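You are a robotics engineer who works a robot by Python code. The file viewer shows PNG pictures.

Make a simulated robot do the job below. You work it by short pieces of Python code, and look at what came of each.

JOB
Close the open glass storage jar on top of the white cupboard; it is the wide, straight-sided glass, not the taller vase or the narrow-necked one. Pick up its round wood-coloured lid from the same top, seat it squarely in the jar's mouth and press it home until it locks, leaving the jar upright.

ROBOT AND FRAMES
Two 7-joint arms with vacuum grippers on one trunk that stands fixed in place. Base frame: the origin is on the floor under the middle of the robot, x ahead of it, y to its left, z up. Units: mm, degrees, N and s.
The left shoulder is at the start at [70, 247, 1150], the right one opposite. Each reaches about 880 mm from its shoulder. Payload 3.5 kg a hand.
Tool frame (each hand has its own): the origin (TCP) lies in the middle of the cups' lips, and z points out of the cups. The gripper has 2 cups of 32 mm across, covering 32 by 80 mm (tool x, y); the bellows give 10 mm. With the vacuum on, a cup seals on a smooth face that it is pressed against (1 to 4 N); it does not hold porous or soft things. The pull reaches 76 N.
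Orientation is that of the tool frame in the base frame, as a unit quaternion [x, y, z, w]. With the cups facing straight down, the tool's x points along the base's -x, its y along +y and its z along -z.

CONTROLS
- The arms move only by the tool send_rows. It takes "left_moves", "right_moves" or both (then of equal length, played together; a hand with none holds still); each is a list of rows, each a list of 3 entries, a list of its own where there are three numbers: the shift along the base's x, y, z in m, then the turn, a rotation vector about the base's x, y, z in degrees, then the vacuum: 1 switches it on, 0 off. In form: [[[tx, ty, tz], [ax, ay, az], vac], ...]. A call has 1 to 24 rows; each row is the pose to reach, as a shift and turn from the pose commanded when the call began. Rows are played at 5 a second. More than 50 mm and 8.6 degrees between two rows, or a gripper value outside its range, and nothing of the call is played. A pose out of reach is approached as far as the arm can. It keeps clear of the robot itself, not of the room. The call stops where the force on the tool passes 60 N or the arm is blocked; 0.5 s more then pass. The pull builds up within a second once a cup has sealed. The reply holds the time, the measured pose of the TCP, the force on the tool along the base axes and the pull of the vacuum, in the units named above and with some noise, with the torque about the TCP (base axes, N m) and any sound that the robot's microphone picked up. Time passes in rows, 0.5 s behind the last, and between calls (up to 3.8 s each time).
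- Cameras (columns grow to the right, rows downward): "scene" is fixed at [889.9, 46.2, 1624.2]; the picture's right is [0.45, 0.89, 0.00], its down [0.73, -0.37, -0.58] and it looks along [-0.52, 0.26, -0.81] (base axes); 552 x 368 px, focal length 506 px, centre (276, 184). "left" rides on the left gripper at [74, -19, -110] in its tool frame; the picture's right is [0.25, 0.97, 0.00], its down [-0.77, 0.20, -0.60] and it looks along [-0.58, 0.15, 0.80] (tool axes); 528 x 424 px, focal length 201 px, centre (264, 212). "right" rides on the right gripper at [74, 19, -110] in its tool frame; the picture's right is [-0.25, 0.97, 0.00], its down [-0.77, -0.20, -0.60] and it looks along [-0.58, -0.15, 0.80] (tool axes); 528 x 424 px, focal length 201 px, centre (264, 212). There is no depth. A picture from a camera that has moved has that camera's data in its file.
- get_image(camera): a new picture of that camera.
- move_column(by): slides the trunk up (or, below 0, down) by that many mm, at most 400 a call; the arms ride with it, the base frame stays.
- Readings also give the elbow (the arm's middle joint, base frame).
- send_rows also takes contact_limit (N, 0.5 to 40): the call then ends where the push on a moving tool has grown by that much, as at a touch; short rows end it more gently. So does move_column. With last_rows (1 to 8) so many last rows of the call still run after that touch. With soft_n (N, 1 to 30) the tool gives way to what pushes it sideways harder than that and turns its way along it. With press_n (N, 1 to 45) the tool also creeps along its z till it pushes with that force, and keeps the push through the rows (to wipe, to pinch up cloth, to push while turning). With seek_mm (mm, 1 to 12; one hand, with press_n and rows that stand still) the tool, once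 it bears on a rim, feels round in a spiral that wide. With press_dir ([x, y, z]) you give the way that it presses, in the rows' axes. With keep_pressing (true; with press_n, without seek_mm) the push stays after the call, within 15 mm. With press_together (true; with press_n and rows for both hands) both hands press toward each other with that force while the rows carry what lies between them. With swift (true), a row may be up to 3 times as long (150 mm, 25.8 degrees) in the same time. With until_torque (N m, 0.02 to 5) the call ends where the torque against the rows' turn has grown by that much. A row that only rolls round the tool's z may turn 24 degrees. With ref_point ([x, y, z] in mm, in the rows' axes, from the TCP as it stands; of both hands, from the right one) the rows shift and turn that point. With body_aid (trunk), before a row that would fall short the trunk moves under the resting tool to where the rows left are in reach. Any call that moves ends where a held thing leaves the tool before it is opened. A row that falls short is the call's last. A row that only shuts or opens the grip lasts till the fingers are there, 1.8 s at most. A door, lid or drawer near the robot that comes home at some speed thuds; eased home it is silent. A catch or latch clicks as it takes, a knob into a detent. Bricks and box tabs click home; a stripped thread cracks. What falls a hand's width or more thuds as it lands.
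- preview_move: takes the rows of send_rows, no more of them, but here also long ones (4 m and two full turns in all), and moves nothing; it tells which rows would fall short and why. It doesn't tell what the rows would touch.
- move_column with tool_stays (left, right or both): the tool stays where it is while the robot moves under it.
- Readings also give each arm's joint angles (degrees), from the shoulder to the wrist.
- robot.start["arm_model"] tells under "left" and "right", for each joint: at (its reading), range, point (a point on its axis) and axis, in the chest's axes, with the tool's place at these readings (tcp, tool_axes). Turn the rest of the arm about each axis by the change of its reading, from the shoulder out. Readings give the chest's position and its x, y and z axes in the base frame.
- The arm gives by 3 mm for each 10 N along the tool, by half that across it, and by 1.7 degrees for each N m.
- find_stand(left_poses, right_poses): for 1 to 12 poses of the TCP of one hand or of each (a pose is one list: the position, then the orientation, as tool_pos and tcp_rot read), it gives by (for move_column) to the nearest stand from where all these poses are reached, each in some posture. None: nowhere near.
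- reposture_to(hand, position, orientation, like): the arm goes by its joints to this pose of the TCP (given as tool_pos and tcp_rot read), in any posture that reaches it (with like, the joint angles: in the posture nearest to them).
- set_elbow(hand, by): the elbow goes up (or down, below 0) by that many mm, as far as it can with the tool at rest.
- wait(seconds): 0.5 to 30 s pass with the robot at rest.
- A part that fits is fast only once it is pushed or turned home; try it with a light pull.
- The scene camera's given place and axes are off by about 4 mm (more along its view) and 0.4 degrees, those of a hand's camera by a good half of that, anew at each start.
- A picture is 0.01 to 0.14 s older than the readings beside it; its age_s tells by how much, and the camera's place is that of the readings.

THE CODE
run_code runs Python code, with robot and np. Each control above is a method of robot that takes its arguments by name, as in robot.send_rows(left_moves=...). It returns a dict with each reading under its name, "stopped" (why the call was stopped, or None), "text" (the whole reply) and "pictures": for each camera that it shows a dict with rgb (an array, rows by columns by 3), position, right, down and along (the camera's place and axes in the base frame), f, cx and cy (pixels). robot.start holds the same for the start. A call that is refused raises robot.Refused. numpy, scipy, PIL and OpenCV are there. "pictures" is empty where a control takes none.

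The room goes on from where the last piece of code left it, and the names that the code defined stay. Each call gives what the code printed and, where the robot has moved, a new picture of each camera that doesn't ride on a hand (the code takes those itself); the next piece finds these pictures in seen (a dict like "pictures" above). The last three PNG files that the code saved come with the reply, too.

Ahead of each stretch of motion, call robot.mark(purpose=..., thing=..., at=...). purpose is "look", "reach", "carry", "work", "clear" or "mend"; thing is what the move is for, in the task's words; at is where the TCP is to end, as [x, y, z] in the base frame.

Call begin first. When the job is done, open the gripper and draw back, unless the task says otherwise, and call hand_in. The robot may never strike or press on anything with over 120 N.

Request:
begin()

```text
The code runs in /workdir/runs/start0.
time_s: 0.0
left_tool_pos: [427.3, 470.0, 1075.7]
left_tcp_rot: [0.0, 1.0, 0.0, 0.001]
left_contact_force: [-0.4, 0.2, 0.0]
left_torque: [-0.04, -0.02, -0.01]
left_pull: 0.1
left_joint angles: [143.4, -6.1, -59.4, 110.4, -48.5, -42.0, -15.4]
left_elbow: [297.5, 233.8, 1428.8]
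right_tool_pos: [460.1, 20.6, 1130.5]
right_tcp_rot: [0.0, 1.0, 0.0, 0.0]
right_contact_force: [-0.6, 0.1, -0.9]
right_torque: [0.02, -0.01, -0.02]
right_pull: 0.0
right_joint angles: [142.5, -0.4, 64.1, 92.8, 60.5, -51.2, 4.6]
right_elbow: [298.4, -214.6, 1426.2]
trunk travel left (down, up): [-646.0, 194.0]
chest position: [-0.1, 1.1, 1149.3]
chest axes: [[1.0, 0.0, -0.0001], [0.0, 1.0, -0.0001], [0.0001, 0.0001, 1.0]]
at 0 s; pictures: scene
```

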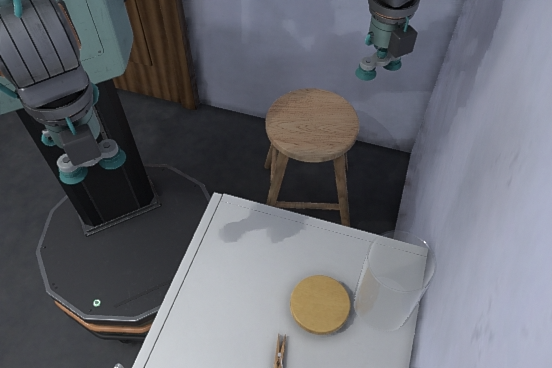

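```python
from PIL import Image
import numpy as np
print(robot.start.keys())
def save(p,name,s=2):
    im=Image.fromarray(p['rgb']); im=im.resize((im.width*s,im.height*s),Image.LANCZOS); im.save(name)
P0={}
for c in ['scene','left','right']:
    r=robot.get_image(camera=c)
    p=r['pictures'][c]; P0[c]=p
    print(c,{k:v for k,v in p.items() if k!='rgb'})
    save(p,c+'.png')
print(robot.start['arm_model'])
```

```text
dict_keys(['stopped', 'text', 'time_s', 'left_tool_pos', 'left_tcp_rot', 'left_contact_force', 'left_torque', 'left_pull', 'left_joint angles', 'left_elbow', 'right_tool_pos', 'right_tcp_rot', 'right_contact_force', 'right_torque', 'right_pull', 'right_joint angles', 'right_elbow', 'trunk travel left (down, up)', 'chest position', 'chest axes', 'pictures', 'arm_model'])
scene {'position': array([ 889.9,   46.2, 1624.2]), 'right': array([0.4527, 0.8916, 0.    ]), 'down': array([ 0.7259, -0.3686, -0.5807]), 'along': array([-0.5178,  0.2629, -0.8141]), 'f': 505.5, 'cx': 276.0, 'cy': 184.0, 'age_s': 0.071}
left {'position': array([ 352.8,  450.7, 1185.8]), 'right': array([-2.531e-01,  9.674e-01, -1.000e-04]), 'down': array([0.7713, 0.2018, 0.6035]), 'along': array([ 0.5839,  0.1526, -0.7973]), 'f': 200.6, 'cx': 264.0, 'cy': 212.0, 'age_s': 0.019}
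right {'position': array([ 382.7,   39.5, 1241.4]), 'right': array([ 2.521e-01,  9.677e-01, -9.000e-04]), 'down': array([ 0.7722, -0.2006,  0.603 ]), 'along': array([ 0.5833, -0.1527, -0.7978]), 'f': 200.6, 'cx': 264.0, 'cy': 212.0, 'age_s': 0.029}
{'left': {'at': [143.4, -6.14, -59.44, 110.37, -48.51, -41.95, -15.43], 'range': [[-66.0, 170.0], [-23.0, 147.0], [-147.0, 147.0], [2.0, 144.0], [-84.0, 84.0], [-115.0, 115.0], [-172.0, 172.0]], 'point': [[69.8, 174.1, 0.1], [69.8, 246.6, 0.1], [133.4, 235.1, 85.7], [296.0, 234.9, 278.2], [376.6, 456.2, 172.8], [426.7, 470.0, 115.1], [426.7, 470.0, 60.1]], 'axis': [[0.0, -1.0, -0.0001], [-0.8029, -0.0001, 0.5961], [-0.5927, 0.107, -0.7983], [-0.659, 0.5055, 0.557], [0.7168, 0.1977, 0.6687], [0.2659, -0.964, -0.0001], [-0.0001, -0.0001, 1.0]], 'slides': [False, False, False, False, False, False, False], 'tcp': [426.7, 470.0, -74.9], 'tool_axes': [[-1.0, 0.0001, -0.0001], [0.0001, 1.0, 0.0001], [0.0001, 0.0001, -1.0]]}, 'right': {'at': [142.47, -0.38, 64.11, 92.78, 60.45, -51.19, 4.63], 'range': [[-66.0, 170.0], [-23.0, 147.0], [-147.0, 147.0], [2.0, 144.0], [-84.0, 84.0], [-115.0, 115.0], [-172.0, 172.0]], 'point': [[69.8, -174.3, 0.1], [69.8, -246.9, 0.1], [135.1, -246.2, 85.0], [298.1, -216.6, 275.0], [397.6, 15.0, 220.1], [457.9, 19.9, 171.4], [457.9, 19.9, 116.4]], 'axis': [[0.0, -1.0, -0.0001], [0.7931, 0.0001, -0.6091], [0.6091, 0.0065, 0.7931], [-0.7152, 0.4366, 0.5458], [-0.625, -0.0501, -0.779], [0.0806, -0.9967, -0.0006], [-0.0004, 0.0006, -1.0]], 'slides': [False, False, False, False, False, False, False], 'tcp': [457.8, 20.0, -18.6], 'tool_axes': [[-1.0, 0.0, 0.0004], [0.0, 1.0, 0.0006], [-0.0004, 0.0006, -1.0]]}}
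at 0 s; pictures: scene.png, left.png, right.png
```

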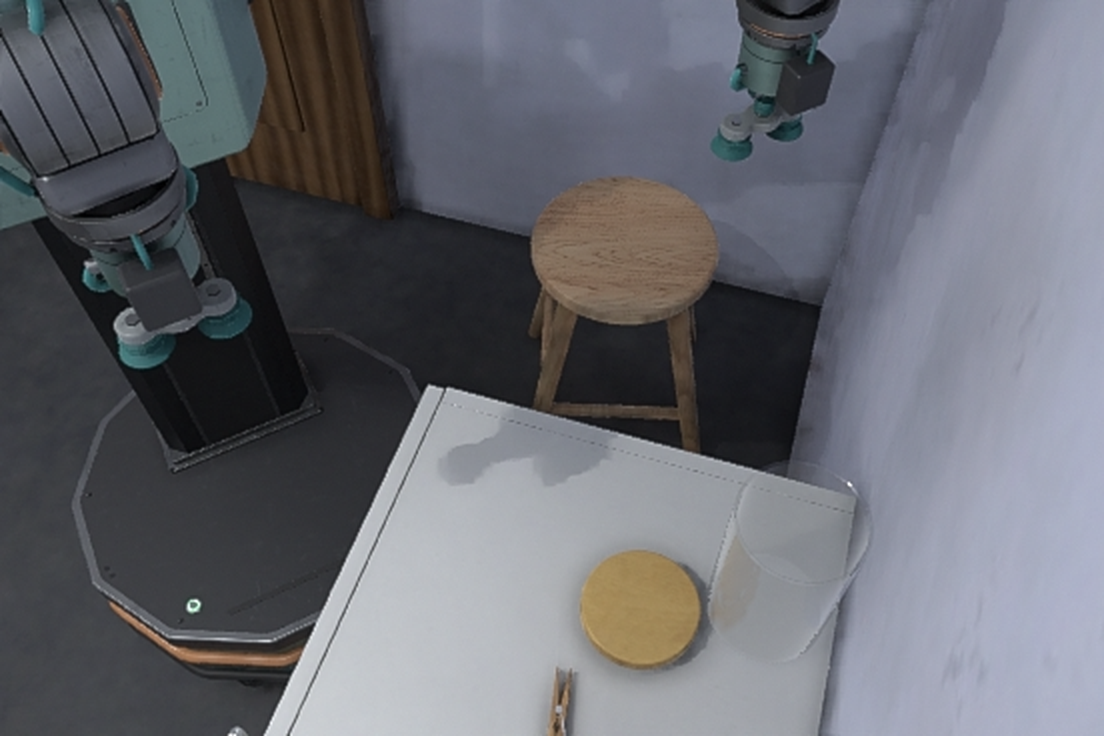

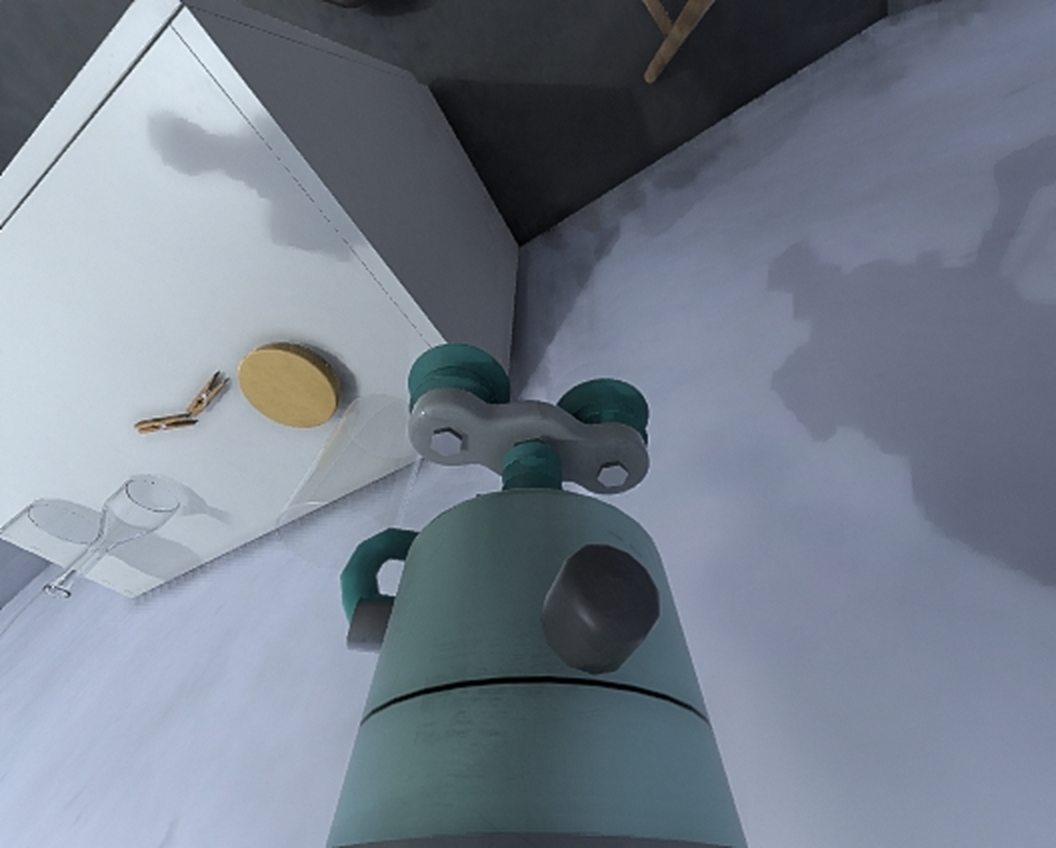

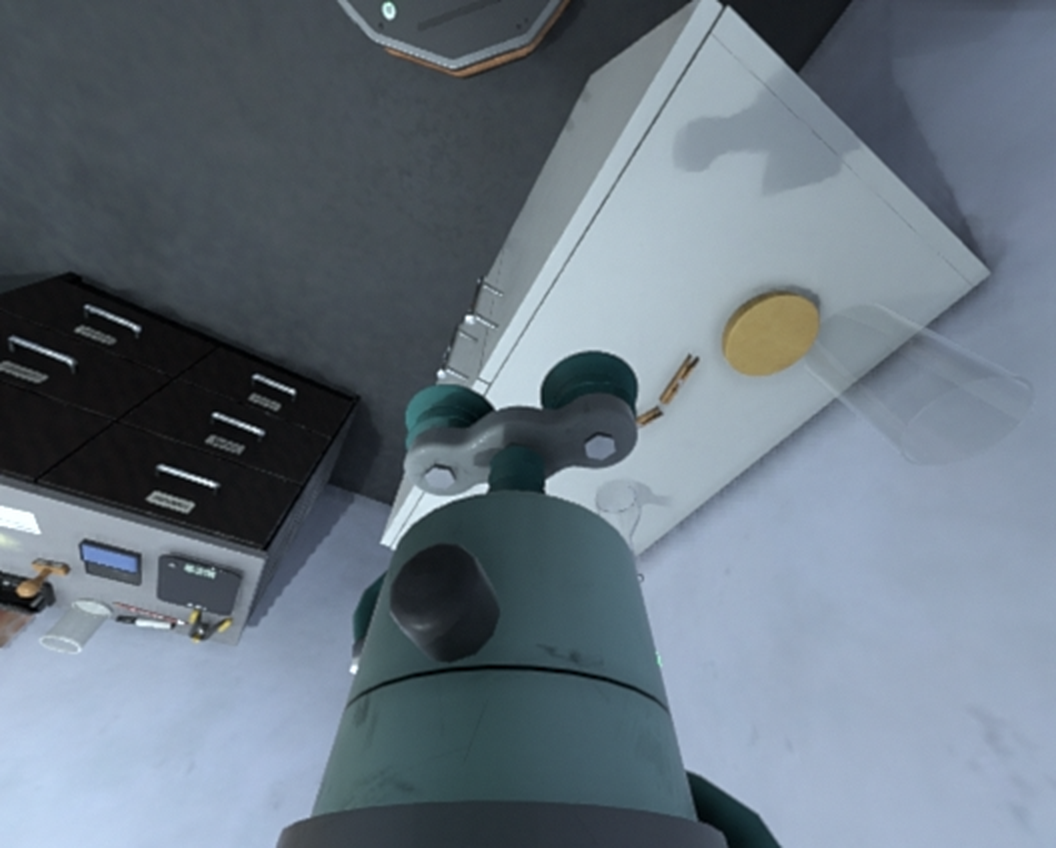

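```python
def avg(c,n=8):
    ps=[robot.get_image(camera=c)['pictures'][c] for i in range(n)]
    p=dict(ps[-1]); p['rgb']=np.mean([q['rgb'].astype(float) for q in ps],0)
    for k in ['position','right','down','along']: p[k]=np.mean([q[k] for q in ps],0)
    return p
def crop(p,box,name,s=6,lo=None,hi=None):
    a=p['rgb'][box[1]:box[3],box[0]:box[2]].astype(float)
    if lo is None: lo,hi=np.percentile(a,1),np.percentile(a,99.5)
    a=np.clip((a-lo)/(hi-lo)*255,0,255).astype(np.uint8)
    im=Image.fromarray(a); im=im.resize((im.width*s,im.height*s),Image.BICUBIC); im.save(name); return im
A0={c:avg(c) for c in ['scene','left','right']}
for c in A0: print(c,A0[c]['position'])
crop(A0['scene'],(280,215,450,345),'a.png',7,110,200)
crop(A0['left'],(0,160,230,330),'b.png',5,110,230)
crop(A0['right'],(350,130,528,250),'c.png',7,110,210)
```

```text
scene [ 889.9   46.2 1624.2]
left [ 352.8  450.7 1185.8]
right [ 382.7   39.5 1241.4]
at 0 s; pictures: a.png, b.png, c.png
```

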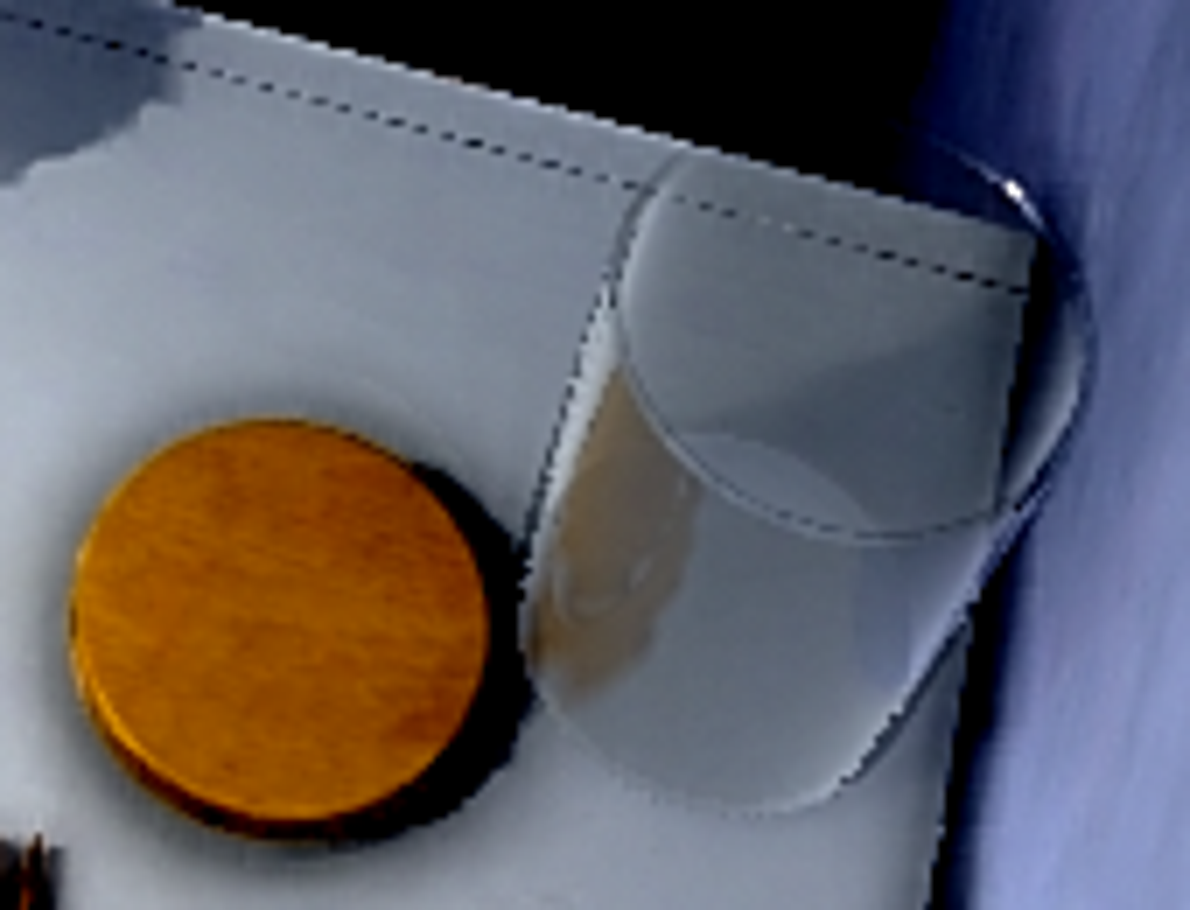

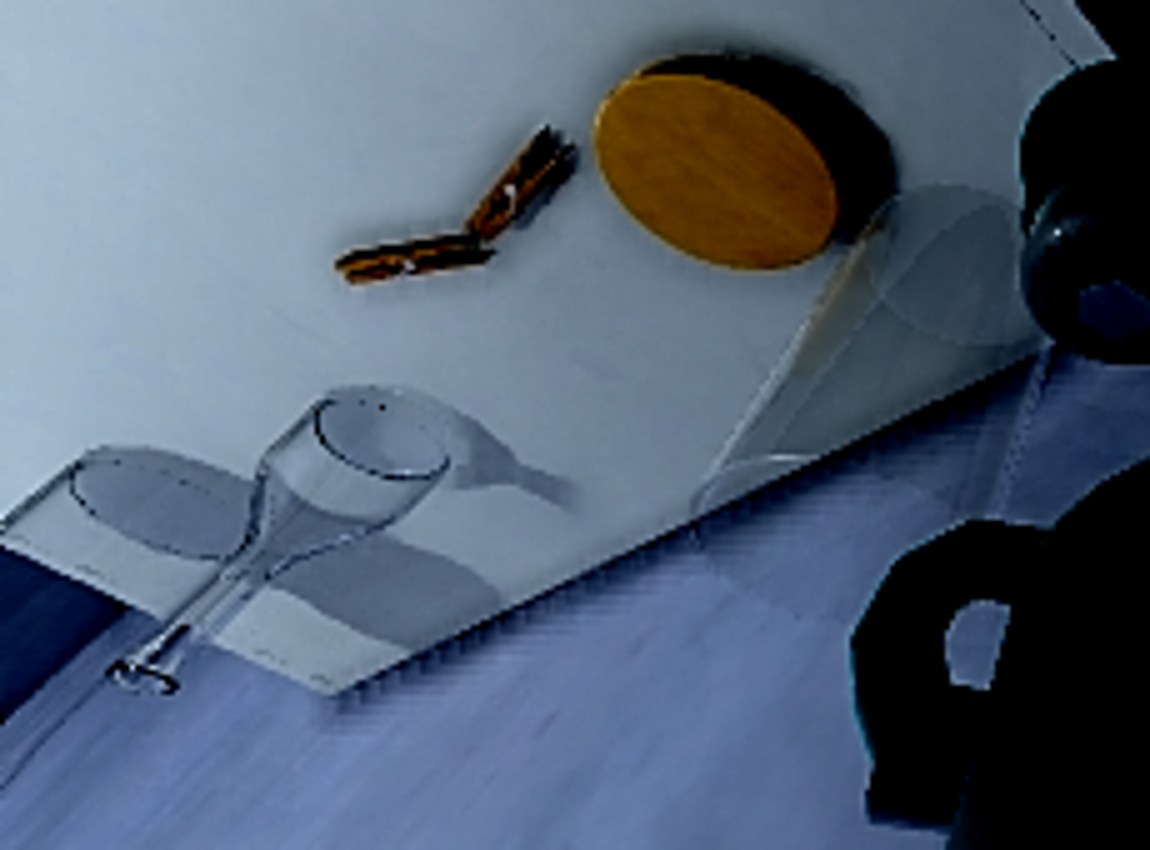

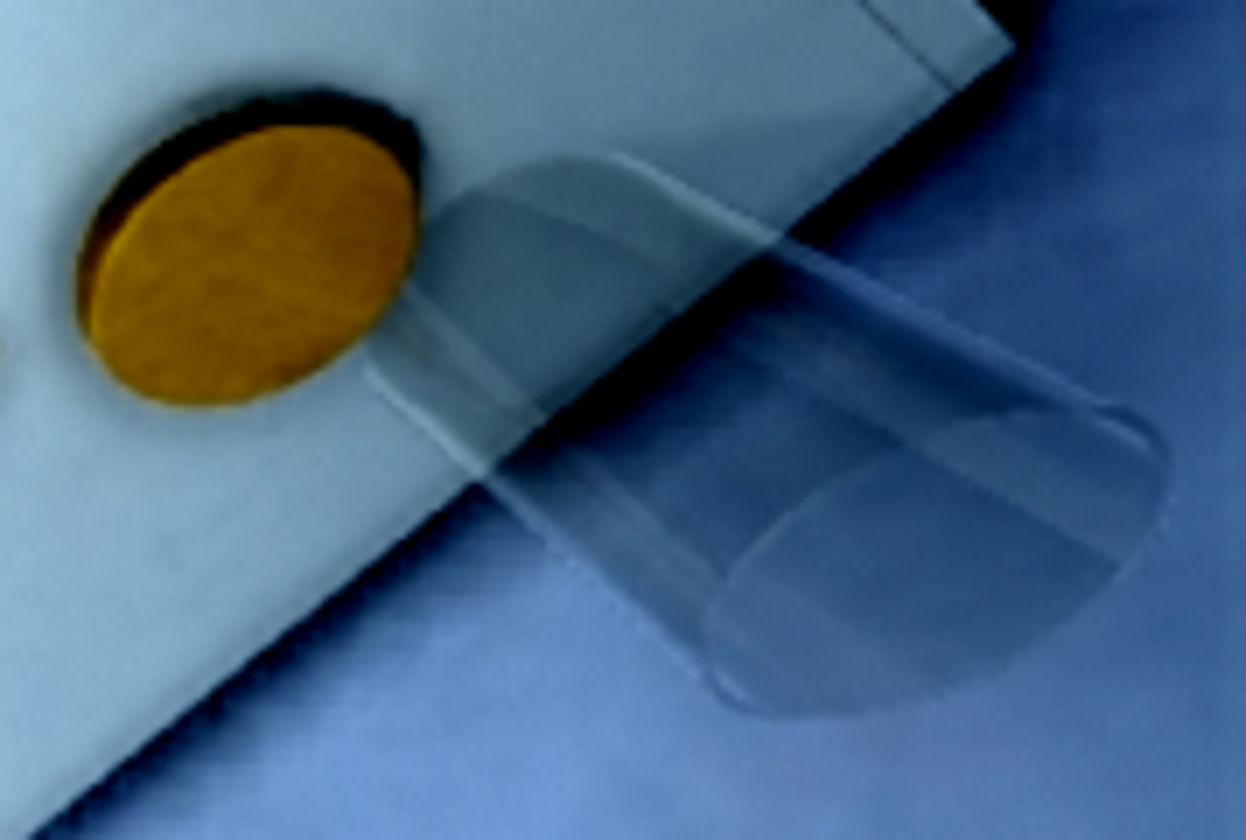

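```python
from scipy.optimize import least_squares
from scipy.spatial.transform import Rotation as Rot
from scipy import ndimage as ndi
def ray(p,uv):
    uv=np.atleast_2d(np.array(uv,float))
    d=p['along'][None]+((uv[:,0:1]-p['cx'])/p['f'])*p['right'][None]+((uv[:,1:2]-p['cy'])/p['f'])*p['down'][None]
    return d/np.linalg.norm(d,axis=1,keepdims=True)
def onz(p,uv,z):
    d=ray(p,uv); t=(z-p['position'][2])/d[:,2]
    return p['position']+d*t[:,None]
def proj(p,X):
    X=np.atleast_2d(X)-p['position']; w=X@p['along']
    return np.c_[p['cx']+p['f']*(X@p['right'])/w,p['cy']+p['f']*(X@p['down'])/w]
def tri(obs):
    A=np.zeros((3,3));b=np.zeros(3)
    for p,uv in obs:
        d=ray(p,uv)[0];M=np.eye(3)-np.outer(d,d);A+=M;b+=M@p['position']
    X=np.linalg.solve(A,b)
    return X,[np.round(proj(p,X)[0]-uv,2) for p,uv in obs]
def uncrop(pts,box,s): return np.array(pts,float)/s+np.array(box[:2])
S,L,R=A0['scene'],A0['left'],A0['right']
lid=[(S,uncrop([(280,420),(490,625),(290,820),(75,620),(140,475),(420,470),(430,765),(140,755)],(280,215),7)),
(L,uncrop([(595,135),(680,73),(837,205),(755,269),(640,220),(780,115)],(0,160),5)),
(R,uncrop([(90,320),(200,407),(416,215),(310,125),(170,185),(340,350)],(350,130),7))]
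rim=[(S,uncrop([(615,290),(650,190),(1015,185),(1095,350),(1040,480),(870,543),(700,475)],(280,215),7)),
(R,uncrop([(703,640),(790,718),(1000,670),(1170,480),(1080,405),(850,470),(740,560)],(350,130),7)),
(L,uncrop([(692,515),(720,470),(790,455),(820,620),(740,585)],(0,160),5))]
bot=[(S,uncrop([(525,640),(560,725),(640,790),(740,815),(830,795)],(280,215),7)),
(R,uncrop([(430,222),(500,172),(590,152),(365,350)],(350,130),7)),
(L,uncrop([(890,200),(950,184),(1010,200)],(0,160),5))]
def fitc(obs,x0):
    def res(x):
        return np.concatenate([np.linalg.norm(onz(p,uv,x[2])[:,:2]-x[:2],axis=1)-x[3] for p,uv in obs])
    r=least_squares(res,x0); return r.x,r.fun
for n,o in [('lid',lid),('rim',rim),('bot',bot)]:
    x,f=fitc(o,[650,250,850,50]); print(n,x.round(1),f.round(1))
print(tri([(S,(427.5,248.5)),(R,(495,136.3))]))
print(tri([(S,(222.5,194)),(R,(362.5,3)),(L,(92,2))]))
```

```text
lid [635.2 258.8 827.8  48.4] [ 4.6 -0.3 -1.9  1.5  2.6  4.3 -2.4 -1.2 -5.1 -2.4  3.7  3.1 -2.8 -0.9
  6.9  4.3 -6.8 -4.2 -0.5 -2.5]
rim [678.7 356.4 964.7  48.1] [ 0.9  3.8  6.3  1.6 -3.1 -4.3 -2.8  5.1  3.4  0.5 -5.3 -2.5  2.7  4.9
 -4.2 -3.8 -3.3  2.  -1.7]
bot [-3.6275420e+05 -1.0326705e+06  7.9380000e+02  1.0950730e+06] [-24.3 -20.7  -5.3  16.9  39.5 -16.8  -3.   22.5 -14.6 -20.3  -0.3  26.4]
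(array([627.41235539, 483.66573301, 809.1119207 ]), [array([-1.58,  2.68]), array([ 4.06, -1.14])])
(array([348.91736874, 206.82562388, 801.77741852]), [array([1.68, 3.08]), array([ 2.5 , -4.25]), array([-4.68, -3.59])])
at 0 s; pictures: none, as the robot has not moved
```

```python
r=robot.get_image(camera='left'); print(r['text']); print(r.keys())
def gray(p): return p['rgb'].astype(float).mean(2)
def samp(g,uv): return ndi.map_coordinates(g,[uv[...,1]-0.5,uv[...,0]-0.5],order=3,mode='nearest')
def edge_line(p,a,b,n=30,w=4,g=None,sign=0):
    if g is None: g=gray(p)
    a=np.array(a,float);b=np.array(b,float);t=(b-a)/np.linalg.norm(b-a);nn=np.array([-t[1],t[0]])
    out=[];offs=np.arange(-w,w+.01,.1)
    for s in np.linspace(0,1,n):
        c=a+(b-a)*s
        pr=np.mean([samp(g,c+t*k+offs[:,None]*nn) for k in np.arange(-2,2.1,.5)],0)
        d=ndi.gaussian_filter1d(pr,5,order=1,mode='nearest')
        d=np.abs(d) if sign==0 else d*sign
        out.append(c+nn*offs[np.argmax(d)])
    return np.array(out)
def straight(e):
    c=e.mean(0);u,s,vt=np.linalg.svd(e-c);return ((e-c)@vt[1]).round(1)
print(straight(edge_line(L,(95,5),(218,165))))
print(straight(edge_line(L,(3,84),(65,3))))
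print(straight(edge_line(R,(368,7),(490,131))))
print(straight(edge_line(S,(228,196),(372,233))))
print(straight(edge_line(S,(211,198),(145,340))))
print(straight(edge_line(R,(490,141),(325,274))))
crop(S,(0,0,200,220),'a.png',5,0,200)
crop(S,(330,0,450,100),'b.png',9,0,200)
crop(L,(180,150,350,270),'c.png',7,0,200)
```

```text
taken
dict_keys(['stopped', 'text', 'taken', 'pictures'])
[-0.  -0.   0.  -0.  -0.   0.  -0.  -0.   0.  -0.  -0.  -0.1 -0.   0.1
  0.   0.1  0.1  0.   0.  -0.   0.   0.  -0.  -0.1  0.  -0.   0.   0.
 -0.  -0.1]
[-0.  -0.  -0.  -0.  -0.  -0.  -0.  -0.  -0.   0.   0.   0.   0.   0.
  0.   0.   0.   0.1  0.   0.  -0.1  0.   0.   0.   0.  -0.1 -0.1  0.
  0.   0. ]
[-0.1 -0.1  0.   0.  -0.1 -0.1  0.   0.   0.1 -0.1 -0.   0.2  0.1 -0.
 -0.   0.1  0.1  0.1  0.1  0.1  0.1 -0.  -0.1 -0.  -0.  -0.  -0.1 -0.1
 -0.  -0. ]
[ 0.  -0.   0.  -0.  -0.1  0.   0.1  0.  -0.  -0.1 -0.1  0.   0.1  0.1
  0.  -0.   0.  -0.   0.  -0.  -0.1  0.  -0.  -0.1 -0.   0.  -0.   0.
 -0.   0.1]
[-0.1 -0.   0.1 -0.  -0.1  0.   0.  -0.2  0.1  0.1 -0.   0.1  0.  -0.1
  0.   0.1 -0.  -0.   0.1  0.  -0.1  0.1  0.  -0.   0.1 -0.  -0.1  0.1
 -0.1 -0.2]
[ 0.  -0.  -0.1 -0.  -0.   0.   0.1  0.1  0.  -0.  -0.1  0.   0.1  0.
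  0.  -0.  -0.1 -0.1  0.1  0.  -0.  -0.   0.  -0.  -0.   0.  -0.   0.
  0.  -0. ]
at 0 s; pictures: a.png, b.png, c.png
```

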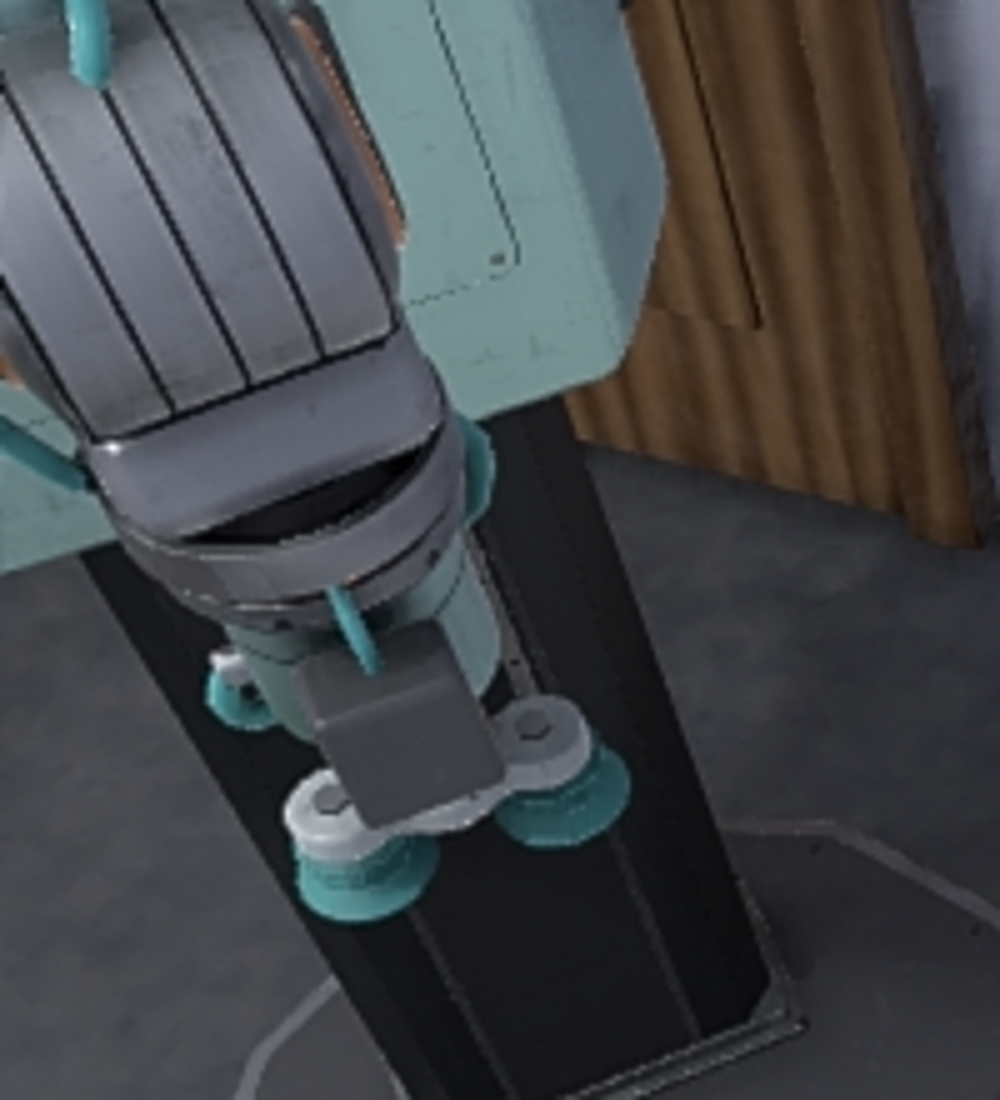

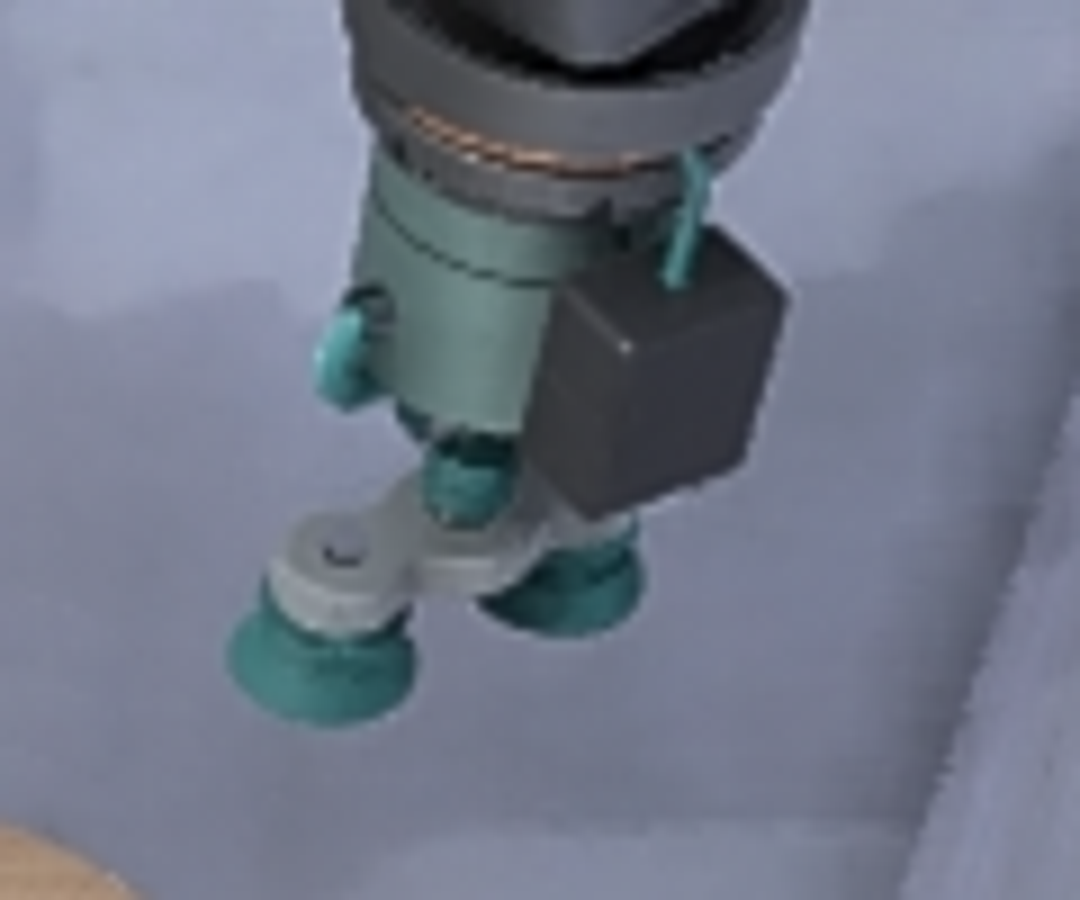

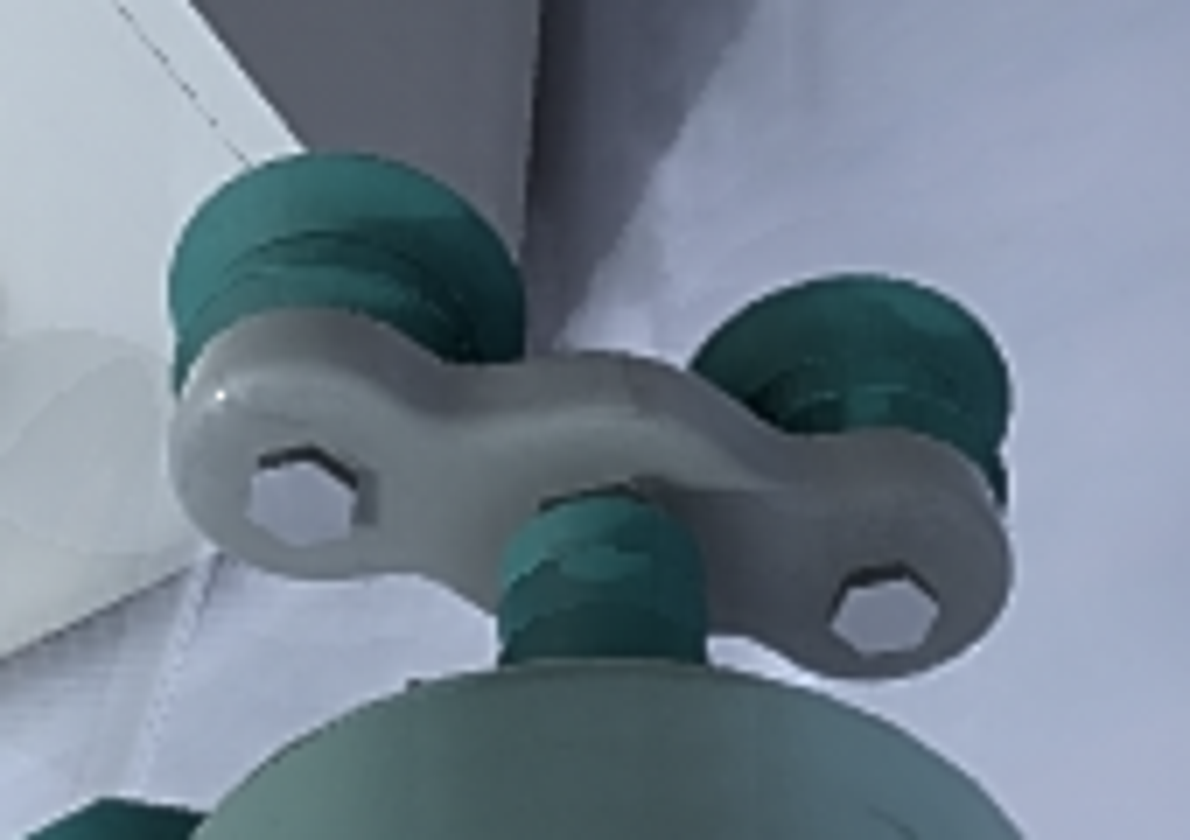

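```python
from PIL import ImageDraw
import cv2
def show(p,box,name,s,pts=[],curves=[],lo=None,hi=None):
    im=crop(p,box,name,s,lo,hi); d=ImageDraw.Draw(im)
    cols=['red','yellow','lime','magenta','cyan','orange']
    for i,P in enumerate(pts):
        for u,v in (np.array(P)-box[:2])*s: d.ellipse([u-2,v-2,u+2,v+2],fill=cols[i%6])
    for i,P in enumerate(curves):
        for u,v in (np.array(P)-box[:2])*s: d.ellipse([u-1,v-1,u+1,v+1],fill=cols[(i+2)%6])
    im.save(name)
def circ(c,r,n=90,a0=0,a1=360):
    a=np.radians(np.linspace(a0,a1,n,endpoint=False)); return np.c_[c[0]+r*np.cos(a),c[1]+r*np.sin(a),np.full(n,c[2])]
tl=np.array(robot.start['left_tool_pos']);tr=np.array(robot.start['right_tool_pos'])
cups=[circ(t+[0,s*24,0],16,40) for t in (tl,tr) for s in (-1,1)]
cv=[circ([635.2,258.8,827.8],48.4),circ([678.7,356.4,964.7],48.1),circ([678.7,356.4,805],48.1)]
show(S,(0,0,552,368),'a.png',3,curves=[proj(S,c) for c in cups+cv],lo=0,hi=230)
show(L,(0,0,400,330),'b.png',4,curves=[proj(L,c) for c in cups[:2]+cv],lo=0,hi=230)
show(R,(150,0,528,300),'c.png',4,curves=[proj(R,c) for c in cups[2:]+cv],lo=0,hi=230)
a=robot.get_image(camera='left')['pictures']['left']['rgb'].astype(float);b=robot.get_image(camera='left')['pictures']['left']['rgb'].astype(float);print((a-b).std())
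```

```text
4.7883591768186795
at 0 s; pictures: a.png, b.png, c.png
```

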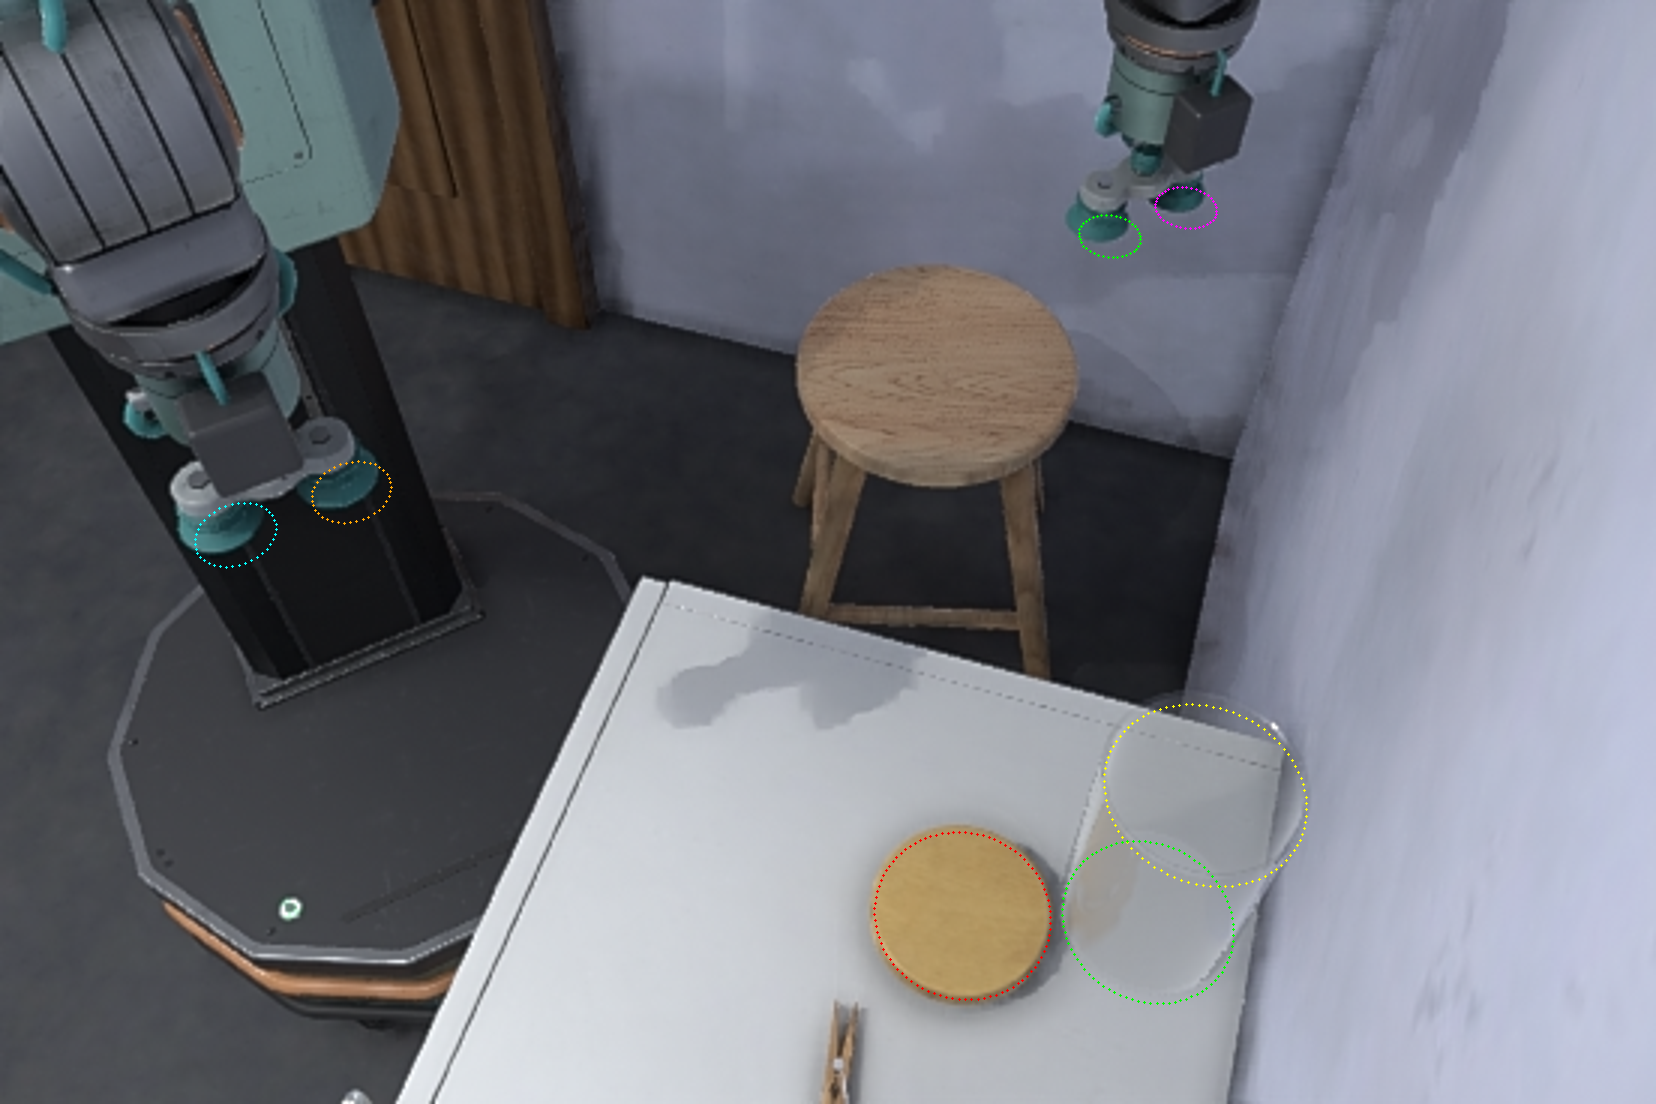

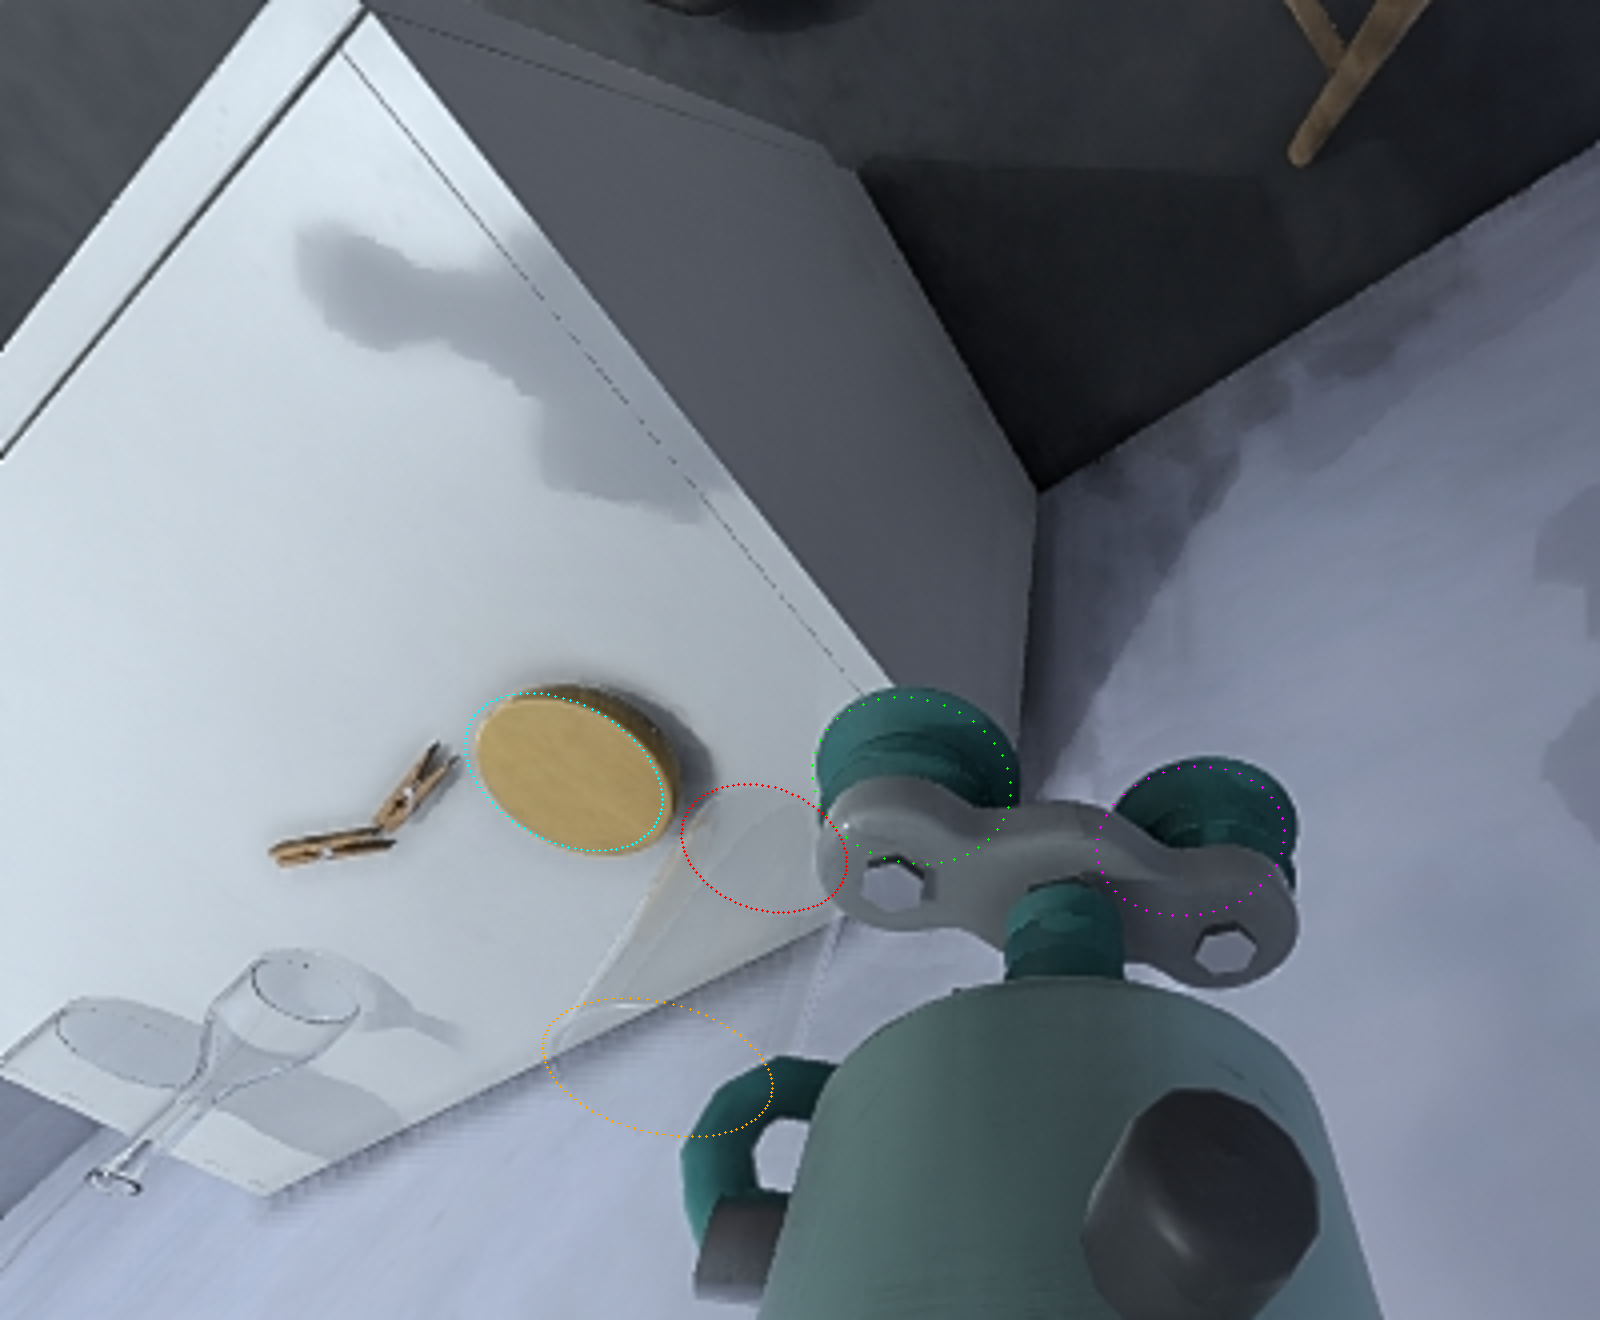

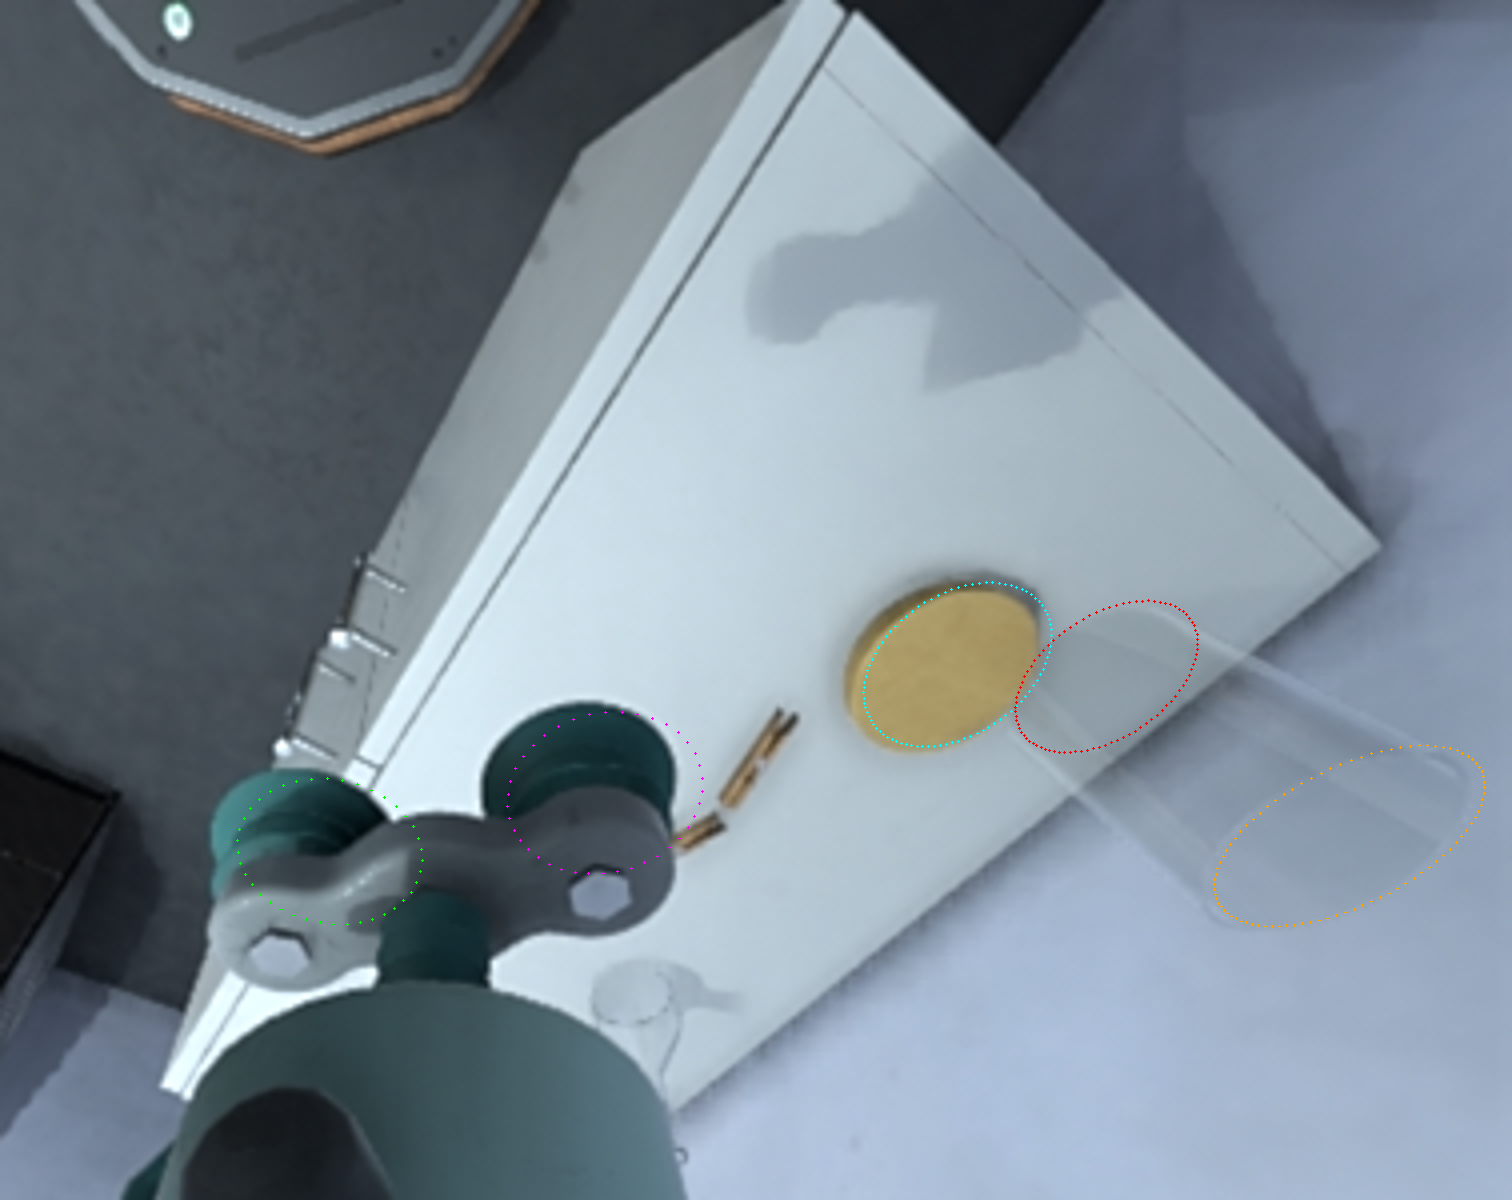

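```python
A0={c:avg(c,24) for c in ['scene','left','right']}
S,L,R=A0['scene'],A0['left'],A0['right']
def refine_curve(p,pts,nrm,g,w=2.5,sign=0,sm=4,tang=1.0):
    offs=np.arange(-w,w+.01,.1);out=[];st=[]
    for c,nn in zip(pts,nrm):
        t=np.array([-nn[1],nn[0]])
        if g.ndim==2:
            pr=np.mean([samp(g,c+t*k+offs[:,None]*nn) for k in np.linspace(-tang,tang,5)],0)
            d=ndi.gaussian_filter1d(pr,sm,order=1,mode='nearest'); d=np.abs(d) if sign==0 else d*sign
        else:
            d=0
            for ch in range(g.shape[2]):
                pr=np.mean([samp(g[...,ch],c+t*k+offs[:,None]*nn) for k in np.linspace(-tang,tang,5)],0)
                d=d+ndi.gaussian_filter1d(pr,sm,order=1,mode='nearest')**2
            d=np.sqrt(d)
        i=np.argmax(d);out.append(c+nn*offs[i]);st.append(d[i]*10)
    return np.array(out),np.array(st)
def samp(g,uv): return ndi.map_coordinates(g,[uv[...,1]-0.5,uv[...,0]-0.5],order=1,mode='nearest')
from scipy.interpolate import splprep,splev
def spl(pts,n=20,per=False):
    pts=np.array(pts,float)
    if per: pts=np.vstack([pts,pts[:1]])
    tck,u=splprep(pts.T,s=0,k=min(3,len(pts)-1),per=per)
    uu=np.linspace(0,1,n,endpoint=not per);P=np.array(splev(uu,tck)).T;D=np.array(splev(uu,tck,der=1)).T
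    D/=np.linalg.norm(D,axis=1,keepdims=True);return P,np.c_[D[:,1],-D[:,0]]
def ell(pts,n=40):
    (cx,cy),(a,b),th=cv2.fitEllipse(np.array(pts,np.float32)*10);th=np.radians(th)
    t=np.linspace(0,2*np.pi,n,endpoint=False);M=np.array([[np.cos(th),-np.sin(th)],[np.sin(th),np.cos(th)]])
    P=(np.c_[a/2*np.cos(t),b/2*np.sin(t)]@M.T+[cx,cy])/10;N=np.c_[b*np.cos(t),a*np.sin(t)]@M.T
    return P,N/np.linalg.norm(N,axis=1,keepdims=True)
OBS=[] # (img, feature, pts, sigma)
IM={'S0':S,'L0':L,'R0':R}
def addline(im,f,a,b,w=2.5,n=12): OBS.append((im,f,edge_line(IM[im],a,b,n=n,w=w),0.25))
addline('S0','side',(228,195),(360,230)); addline('S0','front',(211,198),(140,351)); addline('S0','back',(416,325),(409.5,365))
addline('L0','side',(95,5),(218,165)); addline('L0','front',(3,84),(65,3)); addline('L0','back',(72,296),(130,268)); addline('L0','far',(45,289),(64,298),n=5); addline('L0','vback',(259,130),(255.5,180),n=6)
addline('R0','side',(368,7),(490,131)); addline('R0','back',(492,139),(464,161),n=5); addline('R0','back',(412,203),(325,274)); addline('R0','front',(347,6),(250,172))
def addarc(im,f,pts,n=12,sig=0.3):
    P,N=spl(pts,n);e,s=refine_curve(IM[im],P,N,IM[im]['rgb'],w=1.5);OBS.append((im,f,e,sig))
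addarc('S0',('cup','R0',-1),uncrop([(297,875),(312,908),(355,922),(410,905),(437,860)],(0,0),5))
addarc('S0',('cup','R0',1),uncrop([(497,815),(520,840),(560,847),(610,825),(631,785),(620,760)],(0,0),5))
addarc('S0',('cup','L0',-1),uncrop([(232,630),(232,680),(280,718),(340,728),(395,705),(418,660)],(330,0),9))
addarc('S0',('cup','L0',1),uncrop([(480,605),(520,630),(575,638),(625,618),(645,575)],(330,0),9))
addarc('L0',('cup','L0',-1),uncrop([(169,300),(190,225),(260,167),(345,152),(440,180),(505,245),(525,310)],(180,150),7))
addarc('L0',('cup','L0',1),uncrop([(700,355),(760,297),(850,273),(940,292),(995,345),(1010,400)],(180,150),7))
addarc('R0',('cup','R0',-1),uncrop([(212,835),(225,797),(280,770),(340,778),(385,815)],(150,0),4))
addarc('R0',('cup','R0',1),uncrop([(482,790),(502,738),(580,702),(645,718),(676,772)],(150,0),4))
for im,(p,pts) in zip(['S0','L0','R0'],lid):
    P,N=ell(pts,30);e,s=refine_curve(IM[im],P,N,IM[im]['rgb'],w=1.0);OBS.append((im,'lid',e,0.4))
for im,(p,pts) in zip(['S0','R0','L0'],rim): OBS.append((im,'rim',pts,0.6))
for k,im in enumerate(['S0','L0','R0']):
    show(IM[im],(0,0,528,368),'abc'[k]+'.png',3,pts=[o[2] for o in OBS if o[0]==im],lo=0,hi=230)
```

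```text
at 0 s; pictures: a.png, b.png, c.png
```

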